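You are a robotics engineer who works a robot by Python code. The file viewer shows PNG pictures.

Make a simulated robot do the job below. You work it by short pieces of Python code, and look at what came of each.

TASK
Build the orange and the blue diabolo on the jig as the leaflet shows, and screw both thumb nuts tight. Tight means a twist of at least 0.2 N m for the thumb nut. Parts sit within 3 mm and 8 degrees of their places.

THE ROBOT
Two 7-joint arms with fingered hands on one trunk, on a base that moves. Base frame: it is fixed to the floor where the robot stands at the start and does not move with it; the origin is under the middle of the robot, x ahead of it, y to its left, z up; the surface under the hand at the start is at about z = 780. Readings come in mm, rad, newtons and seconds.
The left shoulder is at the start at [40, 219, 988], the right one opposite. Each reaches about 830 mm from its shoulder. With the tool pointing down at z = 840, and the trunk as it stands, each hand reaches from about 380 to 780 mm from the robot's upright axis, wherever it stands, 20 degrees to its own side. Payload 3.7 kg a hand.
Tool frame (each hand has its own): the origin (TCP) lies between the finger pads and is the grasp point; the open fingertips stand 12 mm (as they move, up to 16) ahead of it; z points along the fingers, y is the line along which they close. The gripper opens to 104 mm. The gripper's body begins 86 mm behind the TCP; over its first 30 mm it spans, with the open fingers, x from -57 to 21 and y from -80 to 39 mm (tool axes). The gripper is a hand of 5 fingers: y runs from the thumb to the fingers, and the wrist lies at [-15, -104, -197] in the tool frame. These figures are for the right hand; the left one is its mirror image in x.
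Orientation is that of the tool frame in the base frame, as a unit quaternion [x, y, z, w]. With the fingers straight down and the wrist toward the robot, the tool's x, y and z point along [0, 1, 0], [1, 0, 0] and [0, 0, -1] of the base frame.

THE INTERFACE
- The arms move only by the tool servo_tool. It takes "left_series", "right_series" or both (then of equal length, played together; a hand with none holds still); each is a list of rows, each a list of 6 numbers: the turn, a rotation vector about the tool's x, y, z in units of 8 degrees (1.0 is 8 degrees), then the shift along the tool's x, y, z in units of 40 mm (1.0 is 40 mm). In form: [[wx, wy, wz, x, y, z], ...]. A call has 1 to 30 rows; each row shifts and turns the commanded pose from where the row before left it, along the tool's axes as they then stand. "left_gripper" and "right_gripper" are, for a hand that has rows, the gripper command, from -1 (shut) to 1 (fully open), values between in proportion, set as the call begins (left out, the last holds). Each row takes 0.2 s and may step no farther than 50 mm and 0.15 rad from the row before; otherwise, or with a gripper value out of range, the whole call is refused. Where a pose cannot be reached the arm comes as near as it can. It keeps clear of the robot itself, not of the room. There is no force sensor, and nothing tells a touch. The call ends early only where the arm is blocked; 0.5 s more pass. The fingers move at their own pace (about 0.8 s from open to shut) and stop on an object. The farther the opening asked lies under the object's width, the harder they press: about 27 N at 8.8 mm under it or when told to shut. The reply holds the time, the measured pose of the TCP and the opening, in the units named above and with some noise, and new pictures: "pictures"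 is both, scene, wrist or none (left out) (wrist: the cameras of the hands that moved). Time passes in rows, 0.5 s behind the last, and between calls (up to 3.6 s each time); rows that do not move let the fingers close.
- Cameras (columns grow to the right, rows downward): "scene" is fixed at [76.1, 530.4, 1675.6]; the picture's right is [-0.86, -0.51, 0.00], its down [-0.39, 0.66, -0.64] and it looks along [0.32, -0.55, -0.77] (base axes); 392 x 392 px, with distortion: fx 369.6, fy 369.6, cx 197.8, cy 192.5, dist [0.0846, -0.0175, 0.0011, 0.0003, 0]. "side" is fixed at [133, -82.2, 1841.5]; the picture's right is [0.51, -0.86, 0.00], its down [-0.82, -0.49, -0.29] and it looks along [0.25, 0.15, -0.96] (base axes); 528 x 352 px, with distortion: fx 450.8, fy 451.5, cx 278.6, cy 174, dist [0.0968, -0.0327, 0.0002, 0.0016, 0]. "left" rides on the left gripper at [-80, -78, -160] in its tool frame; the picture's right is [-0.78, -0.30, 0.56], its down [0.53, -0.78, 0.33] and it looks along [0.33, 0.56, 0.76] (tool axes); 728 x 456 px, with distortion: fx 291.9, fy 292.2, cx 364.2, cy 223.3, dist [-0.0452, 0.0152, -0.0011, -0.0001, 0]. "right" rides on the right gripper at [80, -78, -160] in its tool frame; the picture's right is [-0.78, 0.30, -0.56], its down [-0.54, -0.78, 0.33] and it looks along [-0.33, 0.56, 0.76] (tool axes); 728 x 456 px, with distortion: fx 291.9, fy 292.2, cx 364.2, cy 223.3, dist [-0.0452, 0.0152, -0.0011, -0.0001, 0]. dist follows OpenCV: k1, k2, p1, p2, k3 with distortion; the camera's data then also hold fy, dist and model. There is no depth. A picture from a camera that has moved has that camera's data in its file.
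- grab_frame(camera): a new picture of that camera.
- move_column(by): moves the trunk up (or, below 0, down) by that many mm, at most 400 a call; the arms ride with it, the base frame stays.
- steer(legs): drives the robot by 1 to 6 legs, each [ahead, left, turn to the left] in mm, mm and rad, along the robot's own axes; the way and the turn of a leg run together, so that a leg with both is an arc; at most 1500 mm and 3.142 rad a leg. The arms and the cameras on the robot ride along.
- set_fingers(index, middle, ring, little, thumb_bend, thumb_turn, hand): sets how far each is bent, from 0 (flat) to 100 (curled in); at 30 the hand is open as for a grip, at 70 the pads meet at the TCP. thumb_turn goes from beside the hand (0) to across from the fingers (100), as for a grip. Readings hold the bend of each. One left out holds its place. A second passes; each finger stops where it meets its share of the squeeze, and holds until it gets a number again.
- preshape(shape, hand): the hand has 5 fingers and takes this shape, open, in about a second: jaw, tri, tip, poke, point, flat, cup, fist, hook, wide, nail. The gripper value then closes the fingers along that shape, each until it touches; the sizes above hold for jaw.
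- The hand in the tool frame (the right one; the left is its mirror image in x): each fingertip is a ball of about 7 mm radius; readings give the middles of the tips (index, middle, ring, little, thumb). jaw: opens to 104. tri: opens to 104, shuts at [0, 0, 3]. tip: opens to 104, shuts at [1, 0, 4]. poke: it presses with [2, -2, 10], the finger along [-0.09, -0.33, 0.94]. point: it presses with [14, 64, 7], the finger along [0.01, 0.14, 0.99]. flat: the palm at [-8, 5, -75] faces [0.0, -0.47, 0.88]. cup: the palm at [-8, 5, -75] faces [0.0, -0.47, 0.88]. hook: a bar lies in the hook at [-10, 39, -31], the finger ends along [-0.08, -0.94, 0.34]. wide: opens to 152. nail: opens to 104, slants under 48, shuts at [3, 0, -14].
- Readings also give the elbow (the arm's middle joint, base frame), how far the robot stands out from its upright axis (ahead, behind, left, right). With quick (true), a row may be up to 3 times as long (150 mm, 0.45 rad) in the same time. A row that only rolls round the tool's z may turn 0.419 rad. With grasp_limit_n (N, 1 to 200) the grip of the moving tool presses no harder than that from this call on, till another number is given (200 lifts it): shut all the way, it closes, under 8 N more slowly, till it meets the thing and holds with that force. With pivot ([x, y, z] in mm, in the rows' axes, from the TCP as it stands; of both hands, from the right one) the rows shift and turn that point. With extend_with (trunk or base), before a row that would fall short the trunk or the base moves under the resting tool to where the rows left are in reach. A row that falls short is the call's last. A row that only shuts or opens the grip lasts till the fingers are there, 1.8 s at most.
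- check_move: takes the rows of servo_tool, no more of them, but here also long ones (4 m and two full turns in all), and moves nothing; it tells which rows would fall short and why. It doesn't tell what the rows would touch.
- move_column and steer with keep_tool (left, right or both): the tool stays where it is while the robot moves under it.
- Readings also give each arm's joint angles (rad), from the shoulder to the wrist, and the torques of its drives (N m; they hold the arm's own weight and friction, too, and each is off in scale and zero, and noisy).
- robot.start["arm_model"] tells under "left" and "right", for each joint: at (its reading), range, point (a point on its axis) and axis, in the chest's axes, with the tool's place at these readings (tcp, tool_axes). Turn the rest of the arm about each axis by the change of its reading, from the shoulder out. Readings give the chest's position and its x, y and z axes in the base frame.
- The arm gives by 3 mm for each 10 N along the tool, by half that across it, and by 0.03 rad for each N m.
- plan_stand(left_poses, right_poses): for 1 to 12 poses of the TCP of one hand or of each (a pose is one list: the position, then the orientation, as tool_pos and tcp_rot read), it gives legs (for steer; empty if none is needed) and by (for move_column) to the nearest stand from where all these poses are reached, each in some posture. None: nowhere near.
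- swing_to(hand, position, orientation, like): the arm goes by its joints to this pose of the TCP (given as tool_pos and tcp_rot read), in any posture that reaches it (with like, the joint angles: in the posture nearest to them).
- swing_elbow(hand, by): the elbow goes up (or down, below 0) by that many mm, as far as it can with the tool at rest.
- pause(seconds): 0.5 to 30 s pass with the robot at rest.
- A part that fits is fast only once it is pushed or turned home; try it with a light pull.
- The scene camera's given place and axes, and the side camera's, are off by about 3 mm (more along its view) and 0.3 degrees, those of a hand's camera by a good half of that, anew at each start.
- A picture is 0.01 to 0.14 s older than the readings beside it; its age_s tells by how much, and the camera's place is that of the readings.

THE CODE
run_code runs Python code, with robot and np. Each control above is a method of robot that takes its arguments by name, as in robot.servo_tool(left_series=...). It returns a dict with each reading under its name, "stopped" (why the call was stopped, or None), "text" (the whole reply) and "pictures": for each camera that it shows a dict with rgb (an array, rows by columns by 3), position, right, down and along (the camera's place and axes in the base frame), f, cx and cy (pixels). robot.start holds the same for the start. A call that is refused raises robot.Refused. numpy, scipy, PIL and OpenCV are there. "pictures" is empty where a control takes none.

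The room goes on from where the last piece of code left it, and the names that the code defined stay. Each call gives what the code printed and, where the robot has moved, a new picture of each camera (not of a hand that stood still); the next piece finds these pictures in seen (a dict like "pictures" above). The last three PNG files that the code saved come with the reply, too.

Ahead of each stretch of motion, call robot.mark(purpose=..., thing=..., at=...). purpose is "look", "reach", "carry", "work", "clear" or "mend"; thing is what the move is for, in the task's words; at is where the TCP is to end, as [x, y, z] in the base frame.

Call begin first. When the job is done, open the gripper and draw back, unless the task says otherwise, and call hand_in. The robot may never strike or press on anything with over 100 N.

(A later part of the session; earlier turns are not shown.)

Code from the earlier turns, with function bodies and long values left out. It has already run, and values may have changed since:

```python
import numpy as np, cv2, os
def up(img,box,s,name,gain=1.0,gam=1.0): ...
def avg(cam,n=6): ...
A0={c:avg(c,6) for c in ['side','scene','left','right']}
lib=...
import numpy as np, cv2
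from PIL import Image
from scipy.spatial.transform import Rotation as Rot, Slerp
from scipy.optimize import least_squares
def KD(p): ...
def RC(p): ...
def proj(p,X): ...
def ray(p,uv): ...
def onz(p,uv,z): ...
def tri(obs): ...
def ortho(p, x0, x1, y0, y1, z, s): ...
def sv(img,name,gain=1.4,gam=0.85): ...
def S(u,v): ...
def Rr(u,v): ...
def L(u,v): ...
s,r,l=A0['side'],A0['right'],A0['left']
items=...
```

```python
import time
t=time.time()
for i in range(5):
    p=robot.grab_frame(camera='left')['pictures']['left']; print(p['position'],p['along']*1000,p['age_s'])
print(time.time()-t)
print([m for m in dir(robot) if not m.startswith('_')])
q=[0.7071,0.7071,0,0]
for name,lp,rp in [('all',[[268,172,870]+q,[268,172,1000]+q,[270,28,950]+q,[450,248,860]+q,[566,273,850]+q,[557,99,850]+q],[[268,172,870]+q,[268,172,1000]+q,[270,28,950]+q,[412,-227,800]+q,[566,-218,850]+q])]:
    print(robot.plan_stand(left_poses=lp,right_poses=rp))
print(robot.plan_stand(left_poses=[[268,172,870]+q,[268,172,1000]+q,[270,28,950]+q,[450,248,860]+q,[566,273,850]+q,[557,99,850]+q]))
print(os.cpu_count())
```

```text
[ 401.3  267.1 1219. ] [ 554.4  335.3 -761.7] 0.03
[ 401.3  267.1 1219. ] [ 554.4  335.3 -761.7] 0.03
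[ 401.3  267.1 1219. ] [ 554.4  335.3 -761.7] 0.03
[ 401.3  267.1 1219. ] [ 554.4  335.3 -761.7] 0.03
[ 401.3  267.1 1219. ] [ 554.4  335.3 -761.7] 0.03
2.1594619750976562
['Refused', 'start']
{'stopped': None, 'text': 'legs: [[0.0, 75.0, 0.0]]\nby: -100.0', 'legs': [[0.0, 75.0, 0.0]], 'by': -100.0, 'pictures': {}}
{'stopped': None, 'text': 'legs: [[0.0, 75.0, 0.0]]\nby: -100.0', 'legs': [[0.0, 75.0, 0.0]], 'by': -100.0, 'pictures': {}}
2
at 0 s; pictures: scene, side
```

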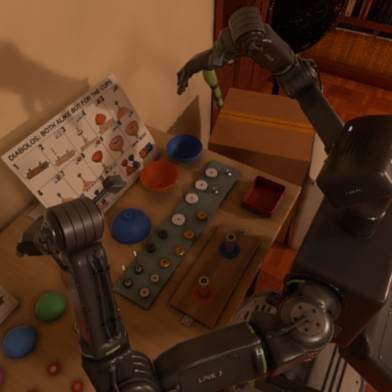

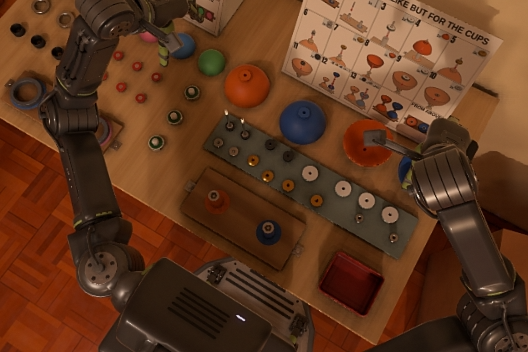

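```python
lib2='''
AM=robot.start['arm_model']
def rotm(a,t):
    K=np.array([[0,-a[2],a[1]],[a[2],0,-a[0]],[-a[1],a[0],0]]);return np.eye(3)+np.sin(t)*K+(1-np.cos(t))*K@K
ARM={}
for h in ('left','right'):
    m=AM[h]; ax=np.array(m['axis']); ax/=np.linalg.norm(ax,axis=1)[:,None]
    Rt=np.array(m['tool_axes']).T; u,_,vt=np.linalg.svd(Rt)
    ARM[h]=dict(q0=np.array(m['at']),rng=np.array(m['range']),pt=np.array(m['point']),ax=ax,tcp=np.array(m['tcp']),Rt=u@vt)
def fk(h,q,full=False):
    a=ARM[h];R=np.eye(3);t=np.zeros(3);pts=[];axs=[]
    for i in range(7):
        pts.append(R@a['pt'][i]+t);axs.append(R@a['ax'][i])
        Ri=rotm(a['ax'][i],q[i]-a['q0'][i]);ti=a['pt'][i]-Ri@a['pt'][i]
        t=R@ti+t;R=R@Ri
    p=R@a['tcp']+t;Rt=R@a['Rt']
    if full:return p,Rt,np.array(pts),np.array(axs)
    return p,Rt
def jac(h,q):
    p,Rt,pts,axs=fk(h,q,True)
    return p,Rt,np.r_[np.cross(axs,p-pts).T,axs.T*200],pts
def ik(h,p,R,q,it=60,pull=0.3):
    a=ARM[h];q=np.array(q,float);lo,hi=a['rng'].T;mid=(lo+hi)/2;half=(hi-lo)/2
    for k in range(it):
        pc,Rc,J,pts=jac(h,q)
        e=np.r_[p-pc,Rot.from_matrix(R@Rc.T).as_rotvec()*200]
        n=np.linalg.norm(e)
        if n>60:e*=60/n
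        Jp=J.T@np.linalg.inv(J@J.T+25*np.eye(6))
        x=(q-mid)/half
        g=-pull*x**5/half if k<it-8 else 0*x
        dq=Jp@e+(np.eye(7)-Jp@J)@g
        q=np.clip(q+dq,lo,hi)
    pc,Rc,J,pts=jac(h,q)
    err=np.linalg.norm(np.r_[p-pc,Rot.from_matrix(R@Rc.T).as_rotvec()*200])
    return q,err,np.min(np.minimum(q-lo,hi-q)),pts
R0=np.array([[0,1,0],[1,0,0],[0,0,-1.]]).T
def Rz(d): return Rot.from_euler('z',d,degrees=True).as_matrix()
def Rdown(yaw): return Rz(yaw)@R0
'''
open('lib2.py','w').write(lib2); exec(lib2)
def scan(h,P,chest,yaws=range(-120,121,20)):
    out=[]
    for y in yaws:
        best=None
        q,err,mg,pts=ik(h,np.array(P)-chest,Rdown(y),ARM[h]['q0'],it=50)
        out.append('%4.2f'%mg if err<2 else ' -- ')
    return ' '.join(out)
print('yaws',list(range(-120,121,20)))
for chest in ([0,0,988],[-130,30,988],[-130,30,1100],[-100,30,1200]):
    print(chest)
    for h,P in [('left',[268,172,870]),('left',[268,172,980]),('left',[270,28,950]),('left',[450,248,860]),('left',[566,273,840]),('right',[268,172,870]),('right',[268,172,980]),('right',[270,28,950]),('right',[412,-227,800]),('right',[566,-218,830])]:
        print('%5s'%h,P,scan(h,P,np.array(chest,float)))
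```

```text
yaws [-120, -100, -80, -60, -40, -20, 0, 20, 40, 60, 80, 100, 120]
[0, 0, 988]
 left [268, 172, 870] 0.29 0.19 0.07  --   --   --   --   --   --   --  0.01 0.00 0.00
 left [268, 172, 980] 0.31 0.37 0.26 0.16 0.07 0.02 0.00 0.03 0.10 0.16 0.16 0.06 0.00
 left [270, 28, 950] 0.47 0.34 0.23 0.14 0.09 0.09 0.15 0.24 0.35 0.30 0.12 0.00  -- 
 left [450, 248, 860] 0.24 0.37 0.51 0.63 0.52 0.40 0.33 0.32 0.27 0.24 0.22 0.20 0.10
 left [566, 273, 840]  --  0.23 0.43 0.59 0.69 0.71 0.62 0.48 0.35 0.26 0.21 0.14 0.03
right [268, 172, 870]  --   --   --   --   --   --  0.06 0.18 0.30 0.39 0.45  --   -- 
right [268, 172, 980]  --   --   --   --   --  0.05 0.16 0.27 0.36 0.42 0.36  --   -- 
right [270, 28, 950] 0.08 0.10 0.16 0.24 0.32 0.41 0.30 0.22 0.20 0.23 0.30  --   -- 
right [412, -227, 800] 0.22 0.26 0.29 0.31 0.22 0.15 0.15 0.21 0.08  --   --   --   -- 
right [566, -218, 830] 0.04 0.17 0.28 0.37 0.47 0.60 0.76 0.33  --   --   --   --   -- 
[-130, 30, 988]
 left [268, 172, 870] 0.39 0.51 0.52 0.38 0.26 0.19 0.17 0.21 0.30 0.33 0.27 0.09  -- 
 left [268, 172, 980] 0.26 0.39 0.49 0.54 0.44 0.37 0.35 0.34 0.28 0.23 0.17 0.11 0.06
 left [270, 28, 950] 0.43 0.55 0.63 0.58 0.50 0.48 0.49 0.42 0.34 0.25 0.15 0.05  -- 
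 left [450, 248, 860]  --  0.25 0.45 0.60 0.68 0.67 0.58 0.45 0.34 0.26 0.20 0.09  -- 
 left [566, 273, 840]  --   --   --   --  0.51 0.78 0.74 0.63 0.49 0.39  --   --   -- 
right [268, 172, 870]  --   --   --   --  0.03 0.14 0.27 0.39 0.49 0.51  --   --   -- 
right [268, 172, 980]  --   --   --   --  0.04 0.17 0.29 0.40 0.49 0.38  --   --   -- 
right [270, 28, 950]  --  0.03 0.14 0.25 0.35 0.44 0.51 0.47 0.50 0.27  --   --   -- 
right [412, -227, 800] 0.13 0.22 0.30 0.37 0.47 0.62 0.68 0.29  --   --   --   --   -- 
right [566, -218, 830]  --   --   --  0.52 0.67 0.81 0.37  --   --   --   --   --   -- 
[-130, 30, 1100]
 left [268, 172, 870] 0.50 0.63 0.49 0.35 0.23 0.15 0.13 0.18 0.27 0.29 0.08  --   -- 
 left [268, 172, 980] 0.39 0.51 0.52 0.38 0.26 0.18 0.16 0.21 0.30 0.34 0.27 0.09  -- 
 left [270, 28, 950] 0.54 0.66 0.58 0.45 0.37 0.35 0.39 0.44 0.40 0.34 0.18 0.00  -- 
 left [450, 248, 860]  --  0.37 0.57 0.74 0.85 0.83 0.71 0.53 0.38 0.27 0.20 0.14 0.03
 left [566, 273, 840]  --   --   --   --  0.49 0.81 0.88 0.78 0.63 0.50  --   --   -- 
right [268, 172, 870]  --   --   --   --  0.01 0.11 0.23 0.36 0.48 0.55 0.00  --   -- 
right [268, 172, 980]  --   --   --   --  0.03 0.14 0.27 0.39 0.49 0.51  --   --   -- 
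right [270, 28, 950] 0.12 0.18 0.26 0.34 0.43 0.48 0.38 0.34 0.36 0.33  --   --   -- 
right [412, -227, 800] 0.22 0.30 0.37 0.46 0.54 0.46 0.55 0.36  --   --   --   --   -- 
right [566, -218, 830]  --   --   --  0.49 0.74 0.76 0.43  --   --   --   --   --   -- 
[-100, 30, 1200]
 left [268, 172, 870] 0.61 0.61 0.47 0.34 0.23 0.16 0.15 0.19 0.12 0.17  --   --   -- 
 left [268, 172, 980] 0.51 0.51 0.37 0.23 0.12 0.04 0.02 0.07 0.17 0.20 0.00  --   -- 
 left [270, 28, 950] 0.64 0.61 0.46 0.35 0.27 0.26 0.30 0.34 0.34 0.13  --   --   -- 
 left [450, 248, 860] 0.31 0.51 0.71 0.91 1.00 0.87 0.81 0.62 0.42 0.28 0.19 0.15 0.09
 left [566, 273, 840]  --   --   --   --  0.63 0.89 0.91 0.86 0.72 0.60  --   --   -- 
right [268, 172, 870]  --   --   --   --   --  0.09 0.20 0.33 0.39 0.53 0.20  --   -- 
right [268, 172, 980]  --   --   --   --   --  0.09 0.21 0.34 0.46 0.55 0.14  --   -- 
right [270, 28, 950] 0.24 0.26 0.27 0.30 0.37 0.40 0.30 0.25 0.27 0.34  --   --   -- 
right [412, -227, 800] 0.31 0.38 0.44 0.53 0.33 0.22 0.28 0.53  --   --   --   --   -- 
right [566, -218, 830]  --   --   --  0.61 0.62 0.60 0.60  --   --   --   --   --   --
at 0 s; pictures: none, as the robot has not moved
```

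```python
lib3='''
from scipy.ndimage import map_coordinates, gaussian_filter1d
def circ(c,r,ang,n=None):
    c=np.array(c,float)
    if n is None: return c+r*np.c_[np.cos(ang),np.sin(ang),0*ang]
    n=np.array(n,float);n/=np.linalg.norm(n);a=np.array([1.,0,0])-n*n[0];a/=np.linalg.norm(a);b=np.cross(n,a)
    return c+r*(np.outer(np.cos(ang),a)+np.outer(np.sin(ang),b))
def samp(img,uv):
    return np.stack([map_coordinates(img[...,k],[uv[...,1],uv[...,0]],order=3,mode='nearest',prefilter=False) for k in range(3)],-1)
from scipy.ndimage import spline_filter
def pre(p):
    if 'spl' not in p: p['spl']=np.stack([spline_filter(np.asarray(p['rgb'][...,k],float),3,mode='nearest') for k in range(3)],-1)
    return p['spl']
def edges_at(p,uv,nr,w=2.5,minG=3,pol=0):
    ts=np.arange(-w-1,w+1.01,0.1)
    pts=uv[:,None,:]+ts[None,:,None]*nr[:,None,:]
    v=samp(pre(p),pts); g=gaussian_filter1d(v,4,axis=1,order=1)*10
    G=np.linalg.norm(g,axis=2)
    if pol: G=G*(np.sign(g.sum(2))==pol)
    G[:,:10]=0;G[:,-10:]=0
    i=G.argmax(1);gm=G.max(1)
    H,W=p['rgb'].shape[:2]
    ok=(gm>minG)&(i>10)&(i<len(ts)-11)&(uv[:,0]>3)&(uv[:,0]<W-4)&(uv[:,1]>3)&(uv[:,1]<H-4)
    return uv+ts[i][:,None]*nr,ok,gm
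def cedges(p,c,r,w=2.5,N=48,arc=None,n=None,minG=3,pol=0):
    ang=np.linspace(0,2*np.pi,N,endpoint=False) if arc is None else np.radians(np.linspace(arc[0],arc[1],N))
    uv=proj(p,circ(c,r,ang,n));t=proj(p,circ(c,r,ang+1e-3,n))-uv;t/=np.linalg.norm(t,axis=1)[:,None]
    nr=np.c_[t[:,1],-t[:,0]]; uc=proj(p,c)[0]; nr*=np.sign(((uv-uc)*nr).sum(1))[:,None]
    e,ok,gm=edges_at(p,uv,nr,w,minG,pol)
    return e[ok],ang[ok],nr[ok]
def cres(p,E,c,r,n=None):
    e,ang,nr=E
    if len(e)==0: return np.zeros(0)
    return ((proj(p,circ(c,r,ang,n))-e)*nr).sum(1)
def fitc(p,c,r,w=3,fixr=False,arc=None,it=3,pol=0,N=48,minG=3):
    c=np.array(c,float)
    for k in range(it):
        E=cedges(p,c,r,w if k==0 else min(w,1.8),N,arc,None,minG,pol)
        if len(E[0])<6: return None
        f=lambda x:cres(p,E,[x[0],x[1],c[2]],r if fixr else x[2])
        o=least_squares(f,[c[0],c[1],r],loss='soft_l1',f_scale=0.25)
        c[:2]=o.x[:2]; r=r if fixr else o.x[2]
    return c,r,np.median(abs(o.fun)),len(o.fun)
def crop(p,cen,half,s,marks=(),gain=1.5,gam=0.8):
    # cen: pixel centre; marks: list of (N,2) pixel arrays
    hx,hy=(half,half) if np.isscalar(half) else half
    u0,v0=cen[0]-hx,cen[1]-hy
    M=np.array([[1/s,0,u0],[0,1/s,v0]])
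    im=cv2.warpAffine(np.asarray(p['rgb'],np.float32),M,(int(2*hx*s),int(2*hy*s)),flags=cv2.INTER_CUBIC|cv2.WARP_INVERSE_MAP)
    im=np.ascontiguousarray((np.clip(im/255*gain,0,1)**gam*255).astype(np.uint8))
    cols=[(0,255,0),(0,255,255),(255,0,255),(255,255,0),(255,0,0),(0,100,255)]
    for k,m in enumerate(marks):
        for u,v in np.atleast_2d(m):
            cv2.circle(im,(int(round((u-u0)*s*16)),int(round((v-v0)*s*16))),20,cols[k%6],-1,cv2.LINE_AA,4)
    st=10 if hx<=60 else (20 if hx<=140 else 50)
    for u in range(int(np.ceil(u0/st))*st,int(u0+2*hx),st):
        x=int((u-u0)*s);cv2.line(im,(x,0),(x,7),(255,255,255),1);cv2.putText(im,str(u),(x-12,19),0,0.38,(255,255,255),1,cv2.LINE_AA)
    for v in range(int(np.ceil(v0/st))*st,int(v0+2*hy),st):
        y=int((v-v0)*s);cv2.line(im,(0,y),(7,y),(255,255,255),1);cv2.putText(im,str(v),(9,y+4),0,0.38,(255,255,255),1,cv2.LINE_AA)
    return im
def mosaic(ims,name,cols=3):
    h=max(i.shape[0] for i in ims);w=max(i.shape[1] for i in ims);rows=-(-len(ims)//cols)
    M=np.zeros((rows*h,min(cols,len(ims))*w,3),np.uint8)
    for k,i in enumerate(ims): M[k//cols*h:k//cols*h+i.shape[0],k%cols*w:k%cols*w+i.shape[1]]=i
    Image.fromarray(M).save(name)
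AN=np.linspace(0,2*np.pi,24,endpoint=False)
'''
open('lib3.py','w').write(lib3); exec(lib3)
def C(u,v): return np.array([100+(u+.5)/6-.5,120+(v+.5)/6-.5])
c=A0['scene']
add={'blueDome':(168,567),'orUp':(363,389),'nut2':(377,681),'nut1':(305,762),'w1':(471,595),'w2':(551,469),'w3':(608,388),'w4':(668,315),'cf1':(533,686),'cf2':(611,570),'cd1':(387,850),'sp1':(690,412),'sp2':(769,305),'sw1':(267,1033),'sw2':(329,947),'matc1':(281,1138),'matc2':(677,238),'matc3':(851,311),'jigc1':(415,1098)}
for k,v in add.items(): items[k].append((c,C(*v)))
items['postO']=[(s,S(195,654)),(c,C(623,965))]
items['postB']=[(s,S(441,798)),(c,C(786,702))]
items['ringO']=[(s,S(213,682)),(c,C(621,1037))]
items['ringB']=[(s,S(444,821)),(c,C(778,778))]
items['cd2']=[(s,S(438,564)),(c,C(480,777))]
items['blUp']=[(r,Rr(1048,556)),(c,C(509,221))]
items['leafBR']=[(r,Rr(1087,396))]
items['leafBL']=[(s,S(501,97)),(l,L(232,260))]
items['leafTR']=[(s,np.array([270+1167/5,203/5])),(r,np.array([220+1228/6,597/6])),(c,np.array([678/6,60+78/6]))]
del items['leafBR']
def corr(p,d):
    q=dict(p);R=RC(p);R2=R@Rot.from_rotvec(R.T@d[3:]).as_matrix().T
    q['position']=p['position']+R.T@d[:3];q['right'],q['down'],q['along']=R2;return q
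cams=[s,c,l,r];names=list(items);X0=np.array([tri(items[k])[0] for k in names])
def res(x):
    cs=[corr(p,x[6*i:6*i+6]) for i,p in enumerate(cams)];X=x[24:].reshape(-1,3);o=[]
    for j,k in enumerate(names):
        for p,uv in items[k]:
            i=[id(a) for a in cams].index(id(p));o.append((proj(cs[i],X[j])[0]-uv)/0.3)
    for i,sg in enumerate([1,1,.6,.6]): o.append(x[6*i:6*i+6]/(sg*np.array([2,2,3.5,.004,.004,.004])))
    zs=lambda ks:(lambda z:(z-z.mean())/0.3)(np.array([X[names.index(k)][2] for k in ks]))
    for g in (['w1','w2','w3','w4'],['nut1','nut2'],['matc1','matc2','matc3'],['cf1','cf2'],['sw1','sw2'],['sp1','sp2'],['postO','postB'],['ringO','ringB'],['blueDome','orDome'],['orUp','blUp'],['cd1','cd2']): o.append(zs(g))
    return np.concatenate(o)
o=least_squares(res,np.r_[np.zeros(24),X0.ravel()],loss='soft_l1')
print(o.x[:24].reshape(4,6)*[1,1,1,57,57,57],np.sqrt(np.mean(o.fun**2)))
W0={k:o.x[24:].reshape(-1,3)[j] for j,k in enumerate(names)}
for k in names: print(k,W0[k])
D0=o.x[:24].reshape(4,6)
```

```text
[[ 0.85 -0.31  0.53  0.06  0.01 -0.02]
 [-0.11 -0.41  0.61  0.19 -0.06  0.06]
 [-1.13 -0.24  0.3   0.04 -0.07 -0.02]
 [-0.33  1.56 -0.08 -0.09 -0.12 -0.05]] 0.48903957068335474
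blueDome [557.55 100.06 842.96]
orDome [569.98 274.35 842.99]
orUp [567.32 -68.24 797.5 ]
nut2 [455.18  83.58 805.08]
nut1 [458.62 136.29 805.08]
w1 [446.3   16.31 798.69]
w2 [453.58 -70.46 798.69]
w3 [ 455.59 -131.94  798.71]
w4 [ 453.97 -193.58  798.7 ]
cf1 [392.83  46.08 798.98]
cf2 [394.98 -30.67 799.  ]
cd1 [404.31 153.17 798.96]
sp1 [ 409.14 -136.46  802.39]
sp2 [ 409.09 -224.28  802.38]
sw1 [398.48 249.27 800.29]
sw2 [398.38 204.43 800.27]
b1tip [452.17 249.22 881.21]
b2tip [451.16 204.71 883.9 ]
b1head [450.6  249.53 797.58]
b2head [451.65 203.79 797.97]
matc1 [371.47 277.82 788.13]
matc2 [ 481.32 -256.22  788.22]
matc3 [ 373.84 -256.14  788.15]
jigc1 [334.53 236.91 788.06]
jigc2 [334.92 -37.49 784.63]
postO [272.52 171.83 855.28]
postB [273.19  28.45 855.3 ]
ringO [273.12 172.1  790.75]
ringB [272.91  27.96 790.81]
cd2 [388.24 101.16 799.07]
blUp [ 565.83 -211.75  797.53]
leafBL [651.59 218.86 787.61]
leafTR [ 802.22 -198.19 1044.06]
at 0 s; pictures: none, as the robot has not moved
```

```python
for chest in ([-140,20,988],[-140,20,1040]):
    print(chest)
    for h,P,y in [('left',[273,172,910],-30),('left',[273,28,910],-30),('left',[451,248,860],-30),('left',[398,249,800],-30),('left',[570,274,840],-10),('left',[557,100,840],-20),('left',[446,16,795],-30),('right',[273,172,870],40),('right',[273,28,950],20),('right',[409,-224,800],0),('right',[446,16,795],20),('right',[566,-212,830],-10),('right',[566,-68,830],0)]:
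        q,err,mg,pts=ik(h,np.array(P)-np.array(chest,float),Rdown(y),ARM[h]['q0'])
        print(h,P,y,round(err,1),round(mg,2),q,pts[3]+chest)
```

```text
[-140, 20, 988]
left [273, 172, 910] -30 0.0 0.32 [ 1.63  0.99 -1.19  2.19  1.44 -1.4   0.7 ] [  87.1   493.46 1008.01]
left [273, 28, 910] -30 0.0 0.44 [ 1.83  0.53 -1.43  2.07  1.34 -1.37  1.07] [ 171.13  382.94 1064.8 ]
left [451, 248, 860] -30 0.0 0.71 [ 1.38  0.79 -1.04  1.47  1.34 -1.3   0.08] [131.   452.3  954.44]
left [398, 249, 800] -30 0.0 0.77 [ 1.15  0.93 -0.97  1.74  1.25 -1.22  0.19] [ 88.55 482.96 917.7 ]
left [570, 274, 840] -10 0.0 0.77 [ 1.45  0.45 -1.    0.8   1.07 -1.21  0.08] [190.66 361.06 964.56]
left [557, 100, 840] -20 0.0 0.61 [ 1.49  0.21 -1.14  0.83  1.09 -1.19  0.22] [212.28 285.83 972.03]
left [446, 16, 795] -30 0.0 0.72 [ 1.38  0.32 -1.26  1.41  1.02 -1.22  0.54] [201.17 319.33 935.65]
right [273, 172, 870] 40 0.0 0.46 [ 1.87  0.06 -1.62  1.72 -1.84  1.14 -2.06] [ 202.09 -199.63 1082.6 ]
right [273, 28, 950] 20 0.0 0.53 [ 2.09  0.43 -1.57  1.98 -1.67  1.36 -1.88] [ 156.54 -314.01 1134.82]
right [409, -224, 800] 0 0.0 0.7 [ 1.57  0.96 -1.54  1.81 -2.08  1.19 -2.19] [  98.07 -447.29  988.74]
right [446, 16, 795] 20 0.0 0.74 [ 1.65  0.34 -1.68  1.45 -1.98  1.05 -2.24] [ 203.68 -285.66 1011.7 ]
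right [566, -212, 830] -10 0.0 0.6 [ 1.67  0.46 -1.64  0.93 -1.9   1.1  -2.4 ] [ 190.37 -322.63 1016.33]
right [566, -68, 830] 0 0.0 0.58 [ 1.67  0.18 -1.65  0.81 -1.87  1.08 -2.42] [ 212.63 -238.11 1018.36]
[-140, 20, 1040]
left [273, 172, 910] -30 0.0 0.26 [ 1.42  1.01 -1.14  2.25  1.28 -1.36  0.71] [  82.71  496.67 1021.99]
left [273, 28, 910] -30 0.0 0.39 [ 1.68  0.54 -1.45  2.13  1.17 -1.36  1.11] [ 178.66  384.59 1074.46]
left [451, 248, 860] -30 0.0 0.78 [ 1.24  0.79 -1.    1.49  1.26 -1.23  0.07] [123.47 453.01 975.1 ]
left [398, 249, 800] -30 0.0 0.78 [ 1.01  0.92 -0.95  1.73  1.17 -1.14  0.17] [ 79.48 480.4  942.5 ]
left [570, 274, 840] -10 0.0 0.79 [ 1.35  0.46 -0.99  0.82  1.03 -1.13  0.09] [186.01 362.87 987.59]
left [557, 100, 840] -20 0.0 0.61 [ 1.39  0.21 -1.13  0.85  1.03 -1.12  0.23] [208.82 287.97 993.54]
left [446, 16, 795] -30 0.0 0.71 [ 1.26  0.31 -1.25  1.4   0.92 -1.16  0.53] [193.3  317.18 952.09]
right [273, 172, 870] 40 0.0 0.46 [ 1.77  0.06 -1.68  1.74 -1.98  1.12 -2.  ] [ 210.56 -197.99 1100.84]
right [273, 28, 950] 20 0.0 0.46 [ 1.99  0.43 -1.63  2.06 -1.81  1.33 -1.79] [ 169.97 -314.78 1159.36]
right [409, -224, 800] 0 0.0 0.67 [ 1.45  0.95 -1.55  1.8  -2.19  1.11 -2.14] [  97.87 -446.32 1016.87]
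right [446, 16, 795] 20 0.0 0.73 [ 1.56  0.33 -1.72  1.43 -2.07  0.99 -2.19] [ 205.12 -283.51 1035.58]
right [566, -212, 830] -10 0.0 0.65 [ 1.59  0.46 -1.66  0.94 -1.95  1.02 -2.36] [ 191.17 -323.86 1043.35]
right [566, -68, 830] 0 0.0 0.59 [ 1.59  0.19 -1.68  0.82 -1.92  1.01 -2.37] [ 213.87 -239.4  1044.21]
at 0 s; pictures: none, as the robot has not moved
```

```python
robot.mark(purpose='reach',thing='stand for the jig and the parts',at=[339,366,1059])
R_=robot.steer(legs=[[-140,20,0]])
print(R_['text'])
```

```text
time_s: 1.8
left_tool_pos: [339.4, 363.5, 1059.1]
left_tcp_rot: [0.708, 0.706, -0.001, 0.0]
left_width: 103.4
left_shape: jaw
left_bend: [30.0, 30.0, 30.0, 30.0, 30.0, 97.0]
left_fingertips: [[-6.1, 58.3, 3.1], [11.3, 58.8, 4.3], [28.1, 60.1, 0.3], [42.7, 56.7, -19.5], [-0.5, -58.7, 2.6]]
left_joint angles: [1.613, 0.904, -0.621, 1.62, 1.196, -2.012, 0.456]
left_joint torques: [11.93, 0.03, 3.43, 0.72, -0.42, 0.94, 0.04]
left_elbow: [103.9, 480.0, 1013.3]
right_tool_pos: [338.8, -147.2, 1100.3]
right_tcp_rot: [0.708, 0.706, -0.001, 0.002]
right_width: 103.7
right_shape: jaw
right_bend: [30.0, 30.0, 30.0, 30.0, 30.0, 97.0]
right_fingertips: [[5.8, 58.5, 2.4], [-11.2, 58.8, 4.1], [-28.0, 58.1, 0.3], [-42.0, 57.1, -18.9], [-0.6, -59.5, 1.9]]
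right_joint angles: [1.925, 0.576, -0.979, 1.59, -1.829, 1.991, -2.257]
right_joint torques: [13.6, -0.92, 4.64, -0.77, -0.66, -0.67, -0.09]
right_elbow: [153.3, -358.2, 1096.0]
trunk travel left (down, up): [-225.0, 246.0]
robot x, y, heading: [-138.4, 17.7, 0.001]
stands out: [554.0, 428.0, 539.0, 456.0]
chest position: [-139.0, 19.8, 986.7]
chest axes: [[1.0, -0.0025, -0.0006], [0.0025, 1.0, -0.0008], [0.0006, 0.0008, 1.0]]
at 2 s; pictures: scene, right, left, side
```

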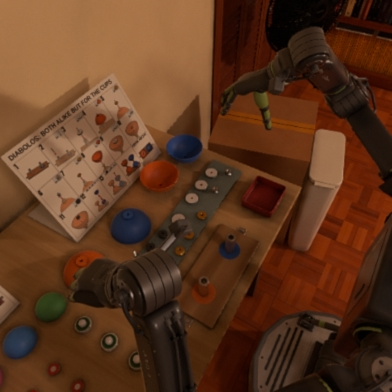

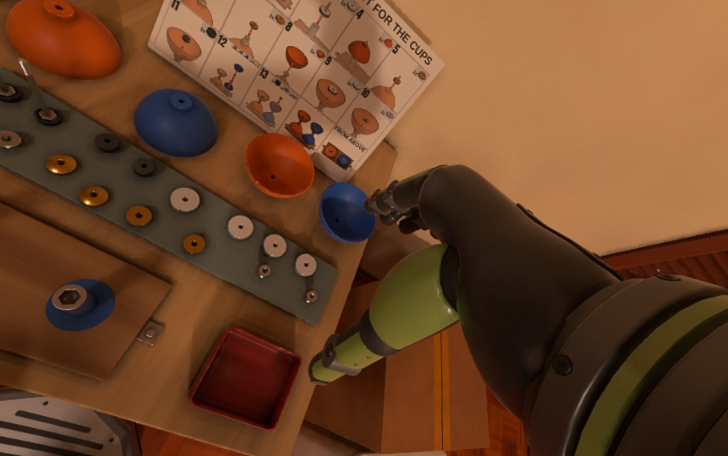

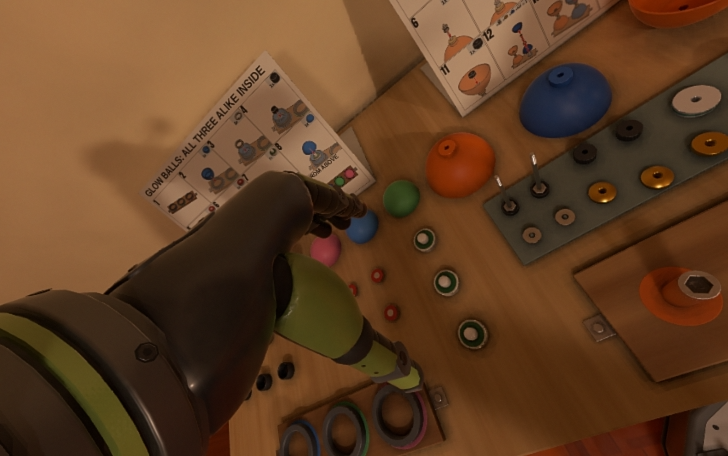

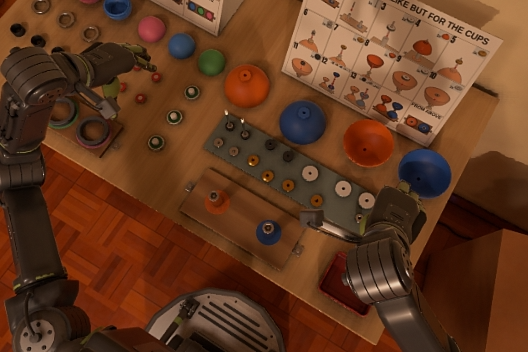

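```python
def avg(cam,n=5):
    ps=[robot.grab_frame(camera=cam)['pictures'][cam] for i in range(n)]
    p=dict(ps[-1]);p['rgb']=np.mean([q['rgb'].astype(np.float32) for q in ps],0);p['cam']=cam
    p['spread']=np.ptp([q['position'] for q in ps],axis=0)
    return p
A1={k:avg(k) for k in ['side','scene','left','right']}
for k in ['left','right']: print(A1[k]['position'],seen[k]['position'],A1[k]['spread'])
l1,r1=A1['left'],A1['right']
ims=[crop(l1,proj(l1,W0['postO'])[0],30,8,[proj(l1,W0['postO'])]),crop(r1,proj(r1,W0['postB'])[0],30,8,[proj(r1,W0['postB'])]),
crop(l1,(525,190),40,6),crop(r1,(40,105),40,6),crop(r1,(285,275),40,6),crop(r1,(130,165),40,6)]
mosaic(ims,'a.png')
ims=[crop(l1,(550,225),40,6),crop(l1,(630,180),40,6),crop(l1,(690,115),40,6),crop(r1,(165,225),40,6),crop(r1,(280,165),45,5.3),crop(r1,(175,120),45,5.3)]
mosaic(ims,'b.png')
```

```text
[ 261.   284.7 1219. ] [ 261.   284.7 1219. ] [0. 0. 0.]
[ 261.4  -67.2 1260.4] [ 261.4  -67.2 1260.4] [0. 0. 0.]
at 2 s; pictures: a.png, b.png
```

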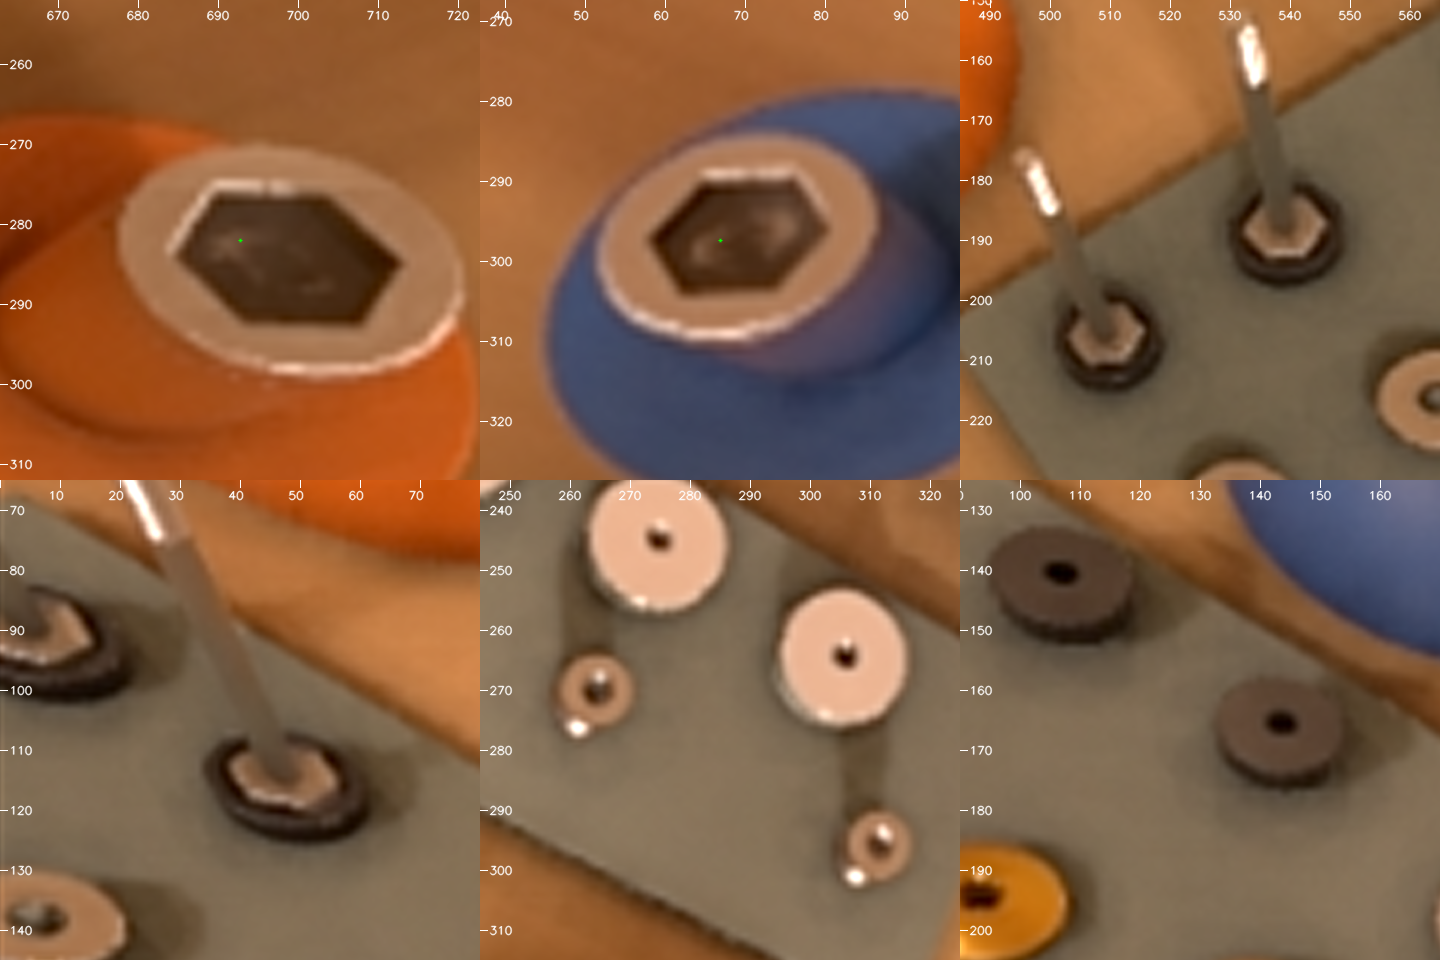

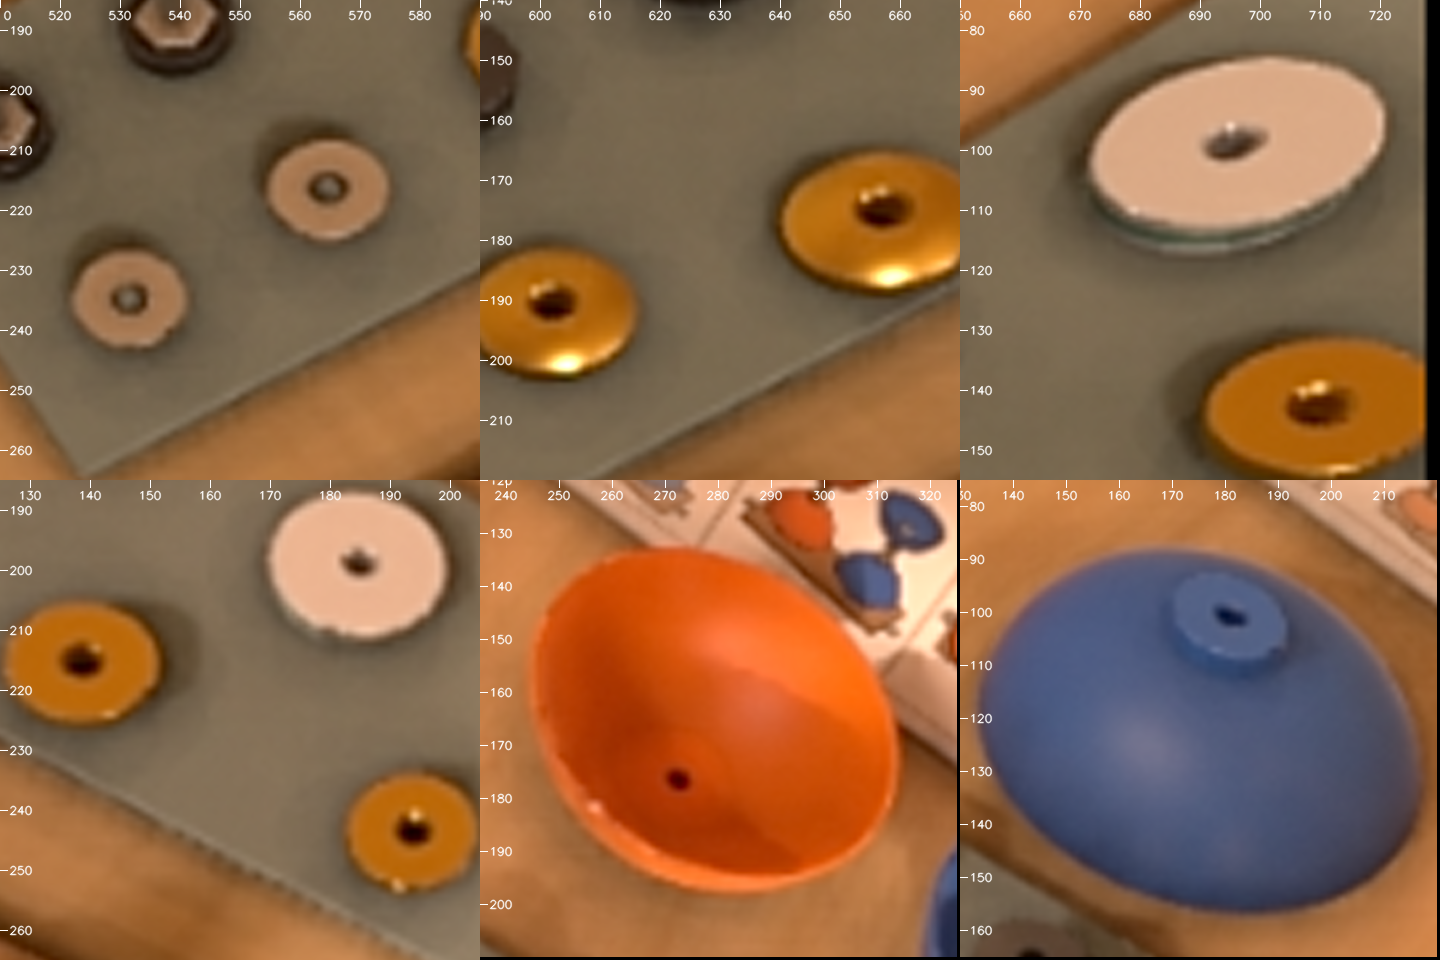

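```python
lib4='''
from scipy.sparse import lil_matrix
CAMS=['side','scene','left','right']
def corr(p,d):
    q=dict(p);R=RC(p);R2=R@Rot.from_rotvec(R.T@d[3:]).as_matrix().T
    q['position']=p['position']+R.T@d[:3];q['right'],q['down'],q['along']=R2;return q
def cal(p,view=True):
    pre(p);d=CAL[p['cam']].copy()
    if view and 'dv' in p: d=d+p['dv']
    return corr(p,d)
def ba(views,W,groups,sp=0.5,sr=0.002,verbose=True):
    names=sorted({k for v in views for k in v['obs']});nv=len(views);nc=24;n0=nc+6*nv
    x0=np.r_[np.concatenate([CAL[c] for c in CAMS]),np.concatenate([v.get('dv',np.zeros(6)) for v in views]),np.concatenate([W[k] for k in names])]
    idx=[[names.index(k) for k in v['obs']] for v in views]
    uv=[np.array([o[:2] for o in v['obs'].values()]).reshape(-1,2) for v in views];sg=[np.array([o[2] for o in v['obs'].values()]) for v in views]
    gs=[[names.index(k) for k in g if k in names] for g in groups];gs=[g for g in gs if len(g)>1]
    lite=[{k:v[k] for k in ('position','right','down','along','f','fy','cx','cy','dist')} for v in views]
    def res(x):
        X=x[n0:].reshape(-1,3);o=[]
        for i,v in enumerate(views):
            ci=CAMS.index(v['cam']);dv=x[nc+6*i:nc+6*i+6]
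            if idx[i]: o.append(((proj(corr(lite[i],x[6*ci:6*ci+6]+dv),X[idx[i]])-uv[i])/sg[i][:,None]).ravel())
            o.append(dv/(np.array([sp]*3+[sr]*3) if ci>1 else np.array([.01]*3+[1e-5]*3)))
        for i,s_ in enumerate([1,1,.6,.6]): o.append(x[6*i:6*i+6]/(s_*np.array([2,2,3.5,.004,.004,.004])))
        for g in gs: o.append((X[g,2]-X[g,2].mean())/0.1)
        o.append((X-x0[n0:].reshape(-1,3)).ravel()/50)
        return np.concatenate(o)
    m=len(res(x0));Sp=lil_matrix((m,len(x0)),dtype=int);r=0
    for i,v in enumerate(views):
        ci=CAMS.index(v['cam'])
        for j in idx[i]:
            Sp[r:r+2,6*ci:6*ci+6]=1;Sp[r:r+2,nc+6*i:nc+6*i+6]=1;Sp[r:r+2,n0+3*j:n0+3*j+3]=1;r+=2
        for k in range(6): Sp[r,nc+6*i+k]=1;r+=1
    for k in range(24): Sp[r,k]=1;r+=1
    for g in gs:
        for j in g: Sp[r:r+len(g),n0+3*j+2]=1
        r+=len(g)
    for k in range(n0,len(x0)): Sp[r,k]=1;r+=1
    from scipy.optimize._numdiff import approx_derivative,group_columns
    Sp=Sp.tocsc();grp=group_columns(Sp);x=x0.copy()
    for it in range(6):
        f=res(x);J=approx_derivative(res,x,method='2-point',abs_step=1e-6,sparsity=(Sp,grp),f0=f).toarray()
        w=1/np.sqrt(1+(f/1.5)**2) if it else np.ones(len(f))
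        H=J.T@(J*w[:,None]);x=x-np.linalg.solve(H,J.T@(w*f))
    sd=np.sqrt(np.diag(np.linalg.inv(H)))
    for i,c in enumerate(CAMS): CAL[c]=x[6*i:6*i+6]
    for i,v in enumerate(views): v['dv']=x[nc+6*i:nc+6*i+6]
    for j,k in enumerate(names): W[k]=x[n0+3*j:n0+3*j+3]
    if verbose:
        for i,c in enumerate(CAMS): print(c,CAL[c]*[1,1,1,1e3,1e3,1e3],'sd',sd[6*i:6*i+6]*[1,1,1,1e3,1e3,1e3])
        for i,v in enumerate(views):
            if not idx[i]: continue
            e=np.linalg.norm(proj(cal(v),[W[k] for k in v['obs']])-uv[i],axis=1)
            if verbose>1 or i>=len(views)-6: print(i,v['cam'],len(e),'med %.2f'%np.median(e),v['dv']*[1,1,1,1e3,1e3,1e3],{k:round(a,1) for k,a in zip(v['obs'],e) if a>0.6})
    return {k:sd[n0+3*j:n0+3*j+3] for j,k in enumerate(names)}
'''
open('lib4.py','w').write(lib4); exec(lib4)
CAL={k:D0[i].copy() for i,k in enumerate(CAMS)}
for k in CAMS: A0[k]['cam']=k
W={k:v.copy() for k,v in W0.items()}
RAD=dict(w1=20,w2=20,w3=20,w4=20,cf1=15,cf2=15,sw1=12.5,sw2=12.5,nut1=13,nut2=13,sp1=9.5,sp2=9.5,postO=14,postB=14,ringO=30,ringB=30,blueDome=15,orDome=15,cd1=15,cd2=15)
W['postO'][2]=W['postB'][2]=860
for k in ['cd1','cd2']: W[k][2]=793
def meas(p,keys,w=3,show=None):
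    q=cal(p);out={};ims=[]
    H,Wd=p['rgb'].shape[:2]
    for k in keys:
        if (W[k]-q['position'])@q['along']<60: continue
        uv=proj(q,circ(W[k],RAD[k],AN))
        if uv.min()<3 or uv[:,0].max()>Wd-4 or uv[:,1].max()>H-4: continue
        f=fitc(q,W[k],RAD[k],w)
        if f is None: continue
        out[k]=(proj(q,f[0])[0],f)
        if show is not None:
            h=np.ptp(uv,axis=0).max()*0.7+2
            im=crop(q,proj(q,W[k])[0],h,90/h,[proj(q,circ(f[0],f[1],AN[::2]))]);im=cv2.resize(im,(180,180));cv2.putText(im,'%s %.1f %.2f'%(k,f[1],f[2]),(2,174),0,.45,(255,255,255),1,cv2.LINE_AA);show.append(im)
    return out
ims=[]
for p in [A0['left'],A1['left'],A0['right'],A1['right']]:
    p['m']=meas(p,RAD,4,ims)
mosaic(ims,'a.png',9)
ims=[]
for p in [A0['side'],A0['scene']]:
    p['m']=meas(p,RAD,2,ims)
mosaic(ims,'b.png',8)
```

```text
at 2 s; pictures: a.png, b.png
```

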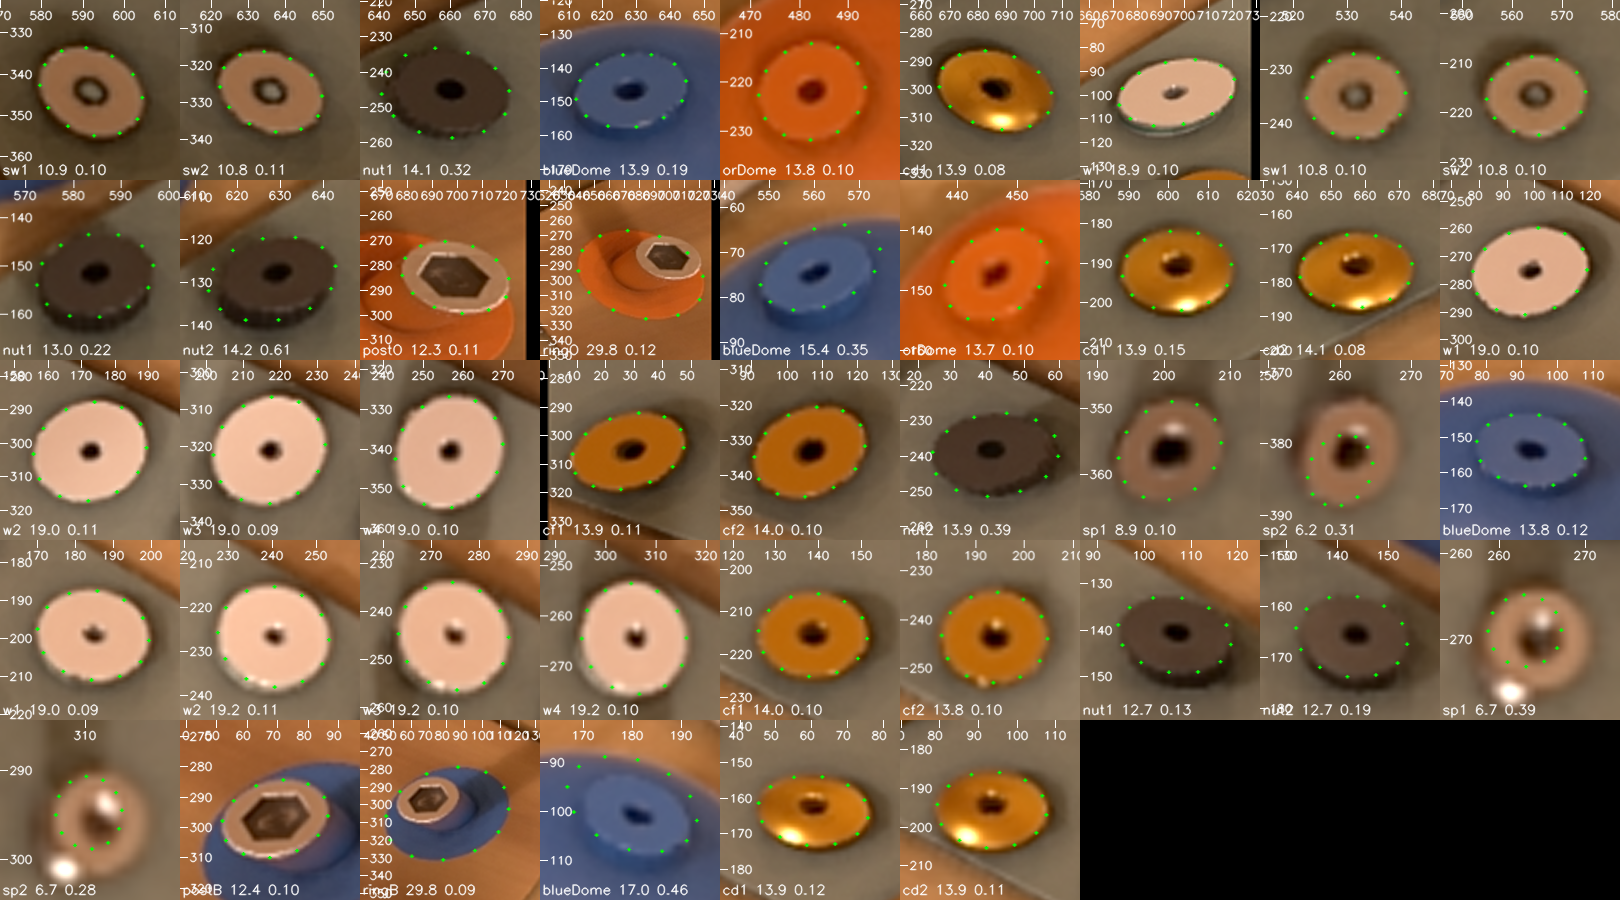

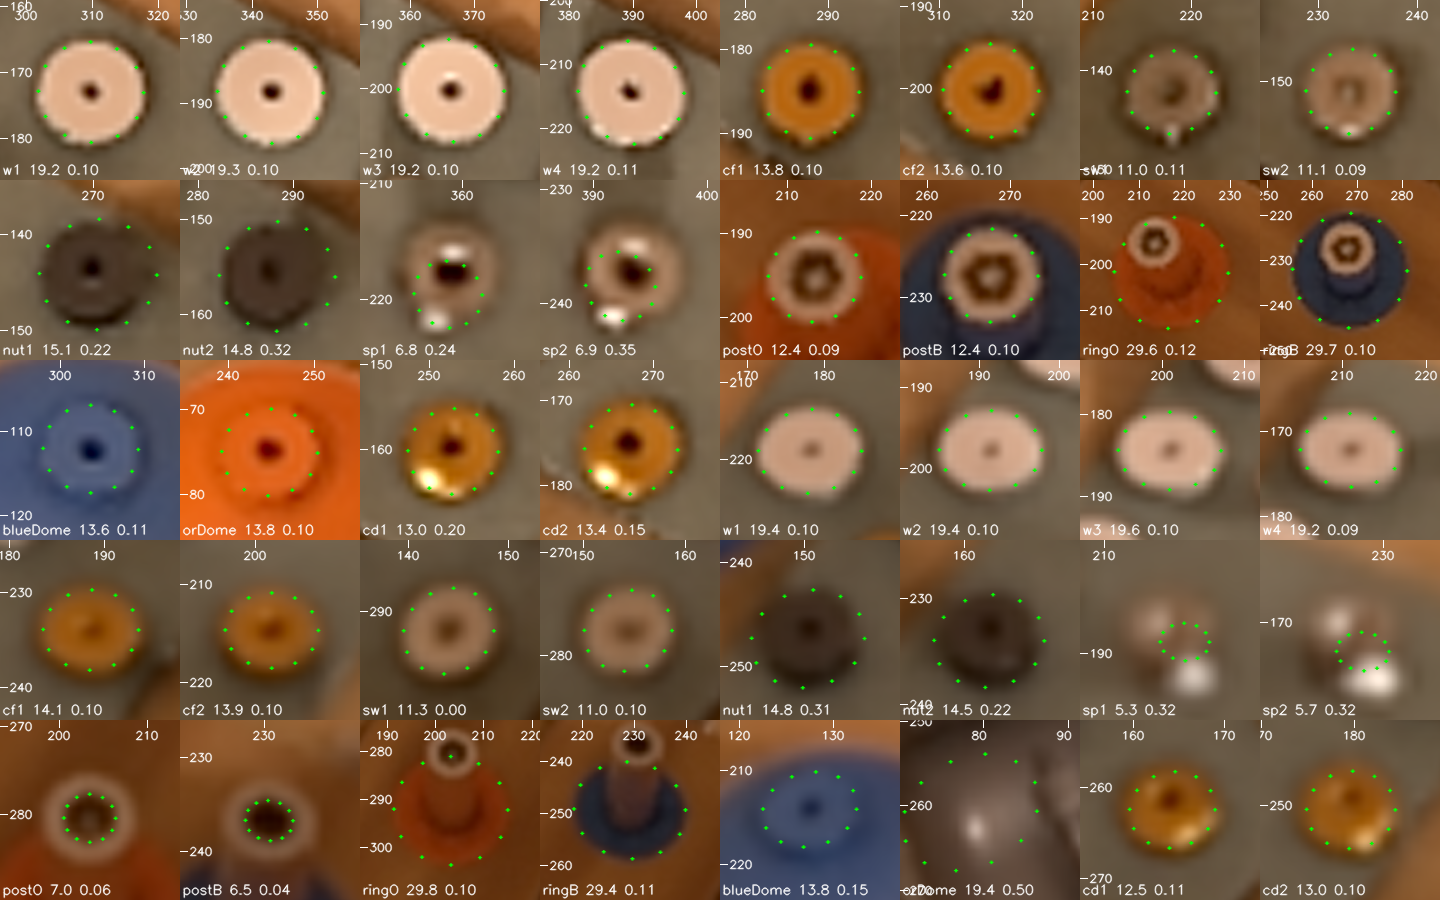

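```python
RAD=dict(w1=19,w2=19,w3=19,w4=19,cf1=14,cf2=14,sw1=11,sw2=11,sp1=9,sp2=9,postO=12.5,postB=12.5,ringO=30,ringB=30,blueDome=14,orDome=14,cd1=14,cd2=14)
def darkspot(q,X,r=3.2):
    uv=proj(q,X)[0];g=np.asarray(q['rgb'],float).sum(2)
    H,Wd=g.shape
    if not(8<uv[0]<Wd-9 and 8<uv[1]<H-9): return None
    for it in range(4):
        c=onz(q,uv,X[2]);xs=np.linspace(-2*r,2*r,25);P=np.array([[c[0]+a,c[1]+b,X[2]] for a in xs for b in xs if a*a+b*b<=4*r*r])
        px=proj(q,P);v=map_coordinates(g,[px[:,1],px[:,0]],order=1);bg=np.percentile(v,70);w=np.clip(bg-v-0.2*(bg-v.min()),0,None)
        if w.sum()==0 or v.min()>0.8*bg: return None
        uv=proj(q,(P*w[:,None]).sum(0)/w.sum())[0]
    return uv
def observe(p,keys=None,w=2.5,holes=None):
    m=meas(p,keys if keys is not None else RAD,w);p['obs']={}
    for k,(uv,f) in m.items():
        if abs(f[1]-RAD[k])<0.55 and f[2]<0.17 and f[3]>30: p['obs'][k]=np.r_[uv,0.25 if k[:2] in('cd','sp') else 0.12]
    for k in (holes if holes is not None else HOLES):
        uv=darkspot(cal(p),W[k])
        if uv is not None: p['obs'][k]=np.r_[uv,0.25]
HOLES=['nut1','nut2','orUp','blUp']
GROUPS=[['w1','w2','w3','w4'],['nut1','nut2'],['cf1','cf2'],['sw1','sw2'],['sp1','sp2'],['postO','postB'],['ringO','ringB'],['blueDome','orDome'],['orUp','blUp'],['cd1','cd2']]
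VIEWS=[A0['side'],A0['scene'],A0['left'],A0['right'],A1['left'],A1['right']]
for it in range(3):
    for p in VIEWS: observe(p,w=(3 if it==0 else 1.6) if p['cam'] in('left','right') else 1.3)
    sd=ba(VIEWS,W,GROUPS,verbose=(it==2))
for k in sd: print(k,W[k],sd[k],sum(k in v['obs'] for v in VIEWS))
ims=[]
for p,k in [(A1['left'],'postO'),(A1['right'],'postB'),(A0['left'],'b1head'),(A0['left'],'b2head'),(A1['left'],'b1head'),(A1['left'],'b2head')]:
    X=W[k];im=ortho(cal(p),X[0]-15,X[0]+15,X[1]-15,X[1]+15,X[2],15);im=np.ascontiguousarray((np.clip(im/255*1.6,0,1)**.8*255).astype(np.uint8));cv2.circle(im,(225,225),2,(0,255,0),-1);ims.append(im)
mosaic(ims,'a.png')
```

```text
side [-0.07 -0.16 -0.78  0.57  1.35  0.53] sd [1.64 1.62 2.02 1.74 1.72 1.59]
scene [ 1.03 -2.07 -0.8   1.51 -1.41  0.19] sd [1.56 1.64 2.03 1.67 1.66 1.91]
left [-0.71 -0.06  2.03  1.12 -0.11 -1.13] sd [1.02 0.97 1.45 1.92 1.9  1.74]
right [-0.32  0.67  0.58 -2.02 -2.15 -2.07] sd [1.01 1.   1.42 1.95 1.97 1.77]
0 side 18 med 0.09 [-0. -0. -0.  0.  0.  0.] {'blUp': np.float64(2.2)}
1 scene 15 med 0.10 [ 0. -0. -0.  0. -0.  0.] {}
2 left 5 med 0.02 [ 0.14  0.05 -0.03 -0.43  0.69 -0.02] {}
3 right 12 med 0.04 [ 0.29  0.14 -0.27 -2.25  0.29 -0.73] {}
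4 left 10 med 0.05 [-0.26 -0.06  0.13  1.27 -0.77 -0.75] {}
5 right 17 med 0.03 [-0.36 -0.03  0.31  0.59 -1.84 -0.55] {}
blUp [ 566.22 -213.55  794.38] [1.9  1.71 2.6 ] 4
blueDome [558.19  99.46 841.14] [1.63 1.14 2.17] 4
cd1 [404.46 152.52 793.9 ] [1.39 1.13 2.25] 3
cd2 [388.52 101.19 793.9 ] [1.37 1.13 2.25] 2
cf1 [392.38  45.45 798.05] [1.38 1.12 2.26] 4
cf2 [394.47 -31.74 798.03] [1.39 1.19 2.26] 4
nut1 [459.01 135.9  804.13] [1.47 1.13 2.23] 5
nut2 [455.12  82.94 804.13] [1.46 1.13 2.24] 5
orDome [570.22 273.98 841.17] [1.69 1.25 2.17] 3
orUp [567.61 -69.22 794.38] [1.83 1.33 2.6 ] 4
postB [272.37  27.6  853.81] [1.22 1.07 2.04] 3
postO [272.06 171.06 853.81] [1.21 1.05 2.04] 3
ringB [272.28  27.7  790.75] [1.28 1.12 2.27] 2
ringO [271.94 170.91 790.75] [1.26 1.11 2.27] 3
sp1 [ 408.89 -137.43  801.87] [1.46 1.39 2.51] 2
sp2 [ 408.47 -225.76  801.87] [1.51 1.65 2.51] 2
sw1 [398.64 248.93 798.02] [1.38 1.17 2.23] 4
sw2 [398.55 204.08 798.03] [1.38 1.13 2.23] 4
w1 [446.36  15.46 796.54] [1.46 1.16 2.27] 5
w2 [453.5  -71.72 796.56] [1.49 1.26 2.27] 4
w3 [ 455.83 -133.1   796.56] [1.52 1.38 2.27] 3
w4 [ 453.65 -195.25  796.57] [1.55 1.54 2.28] 4
at 2 s; pictures: a.png
```

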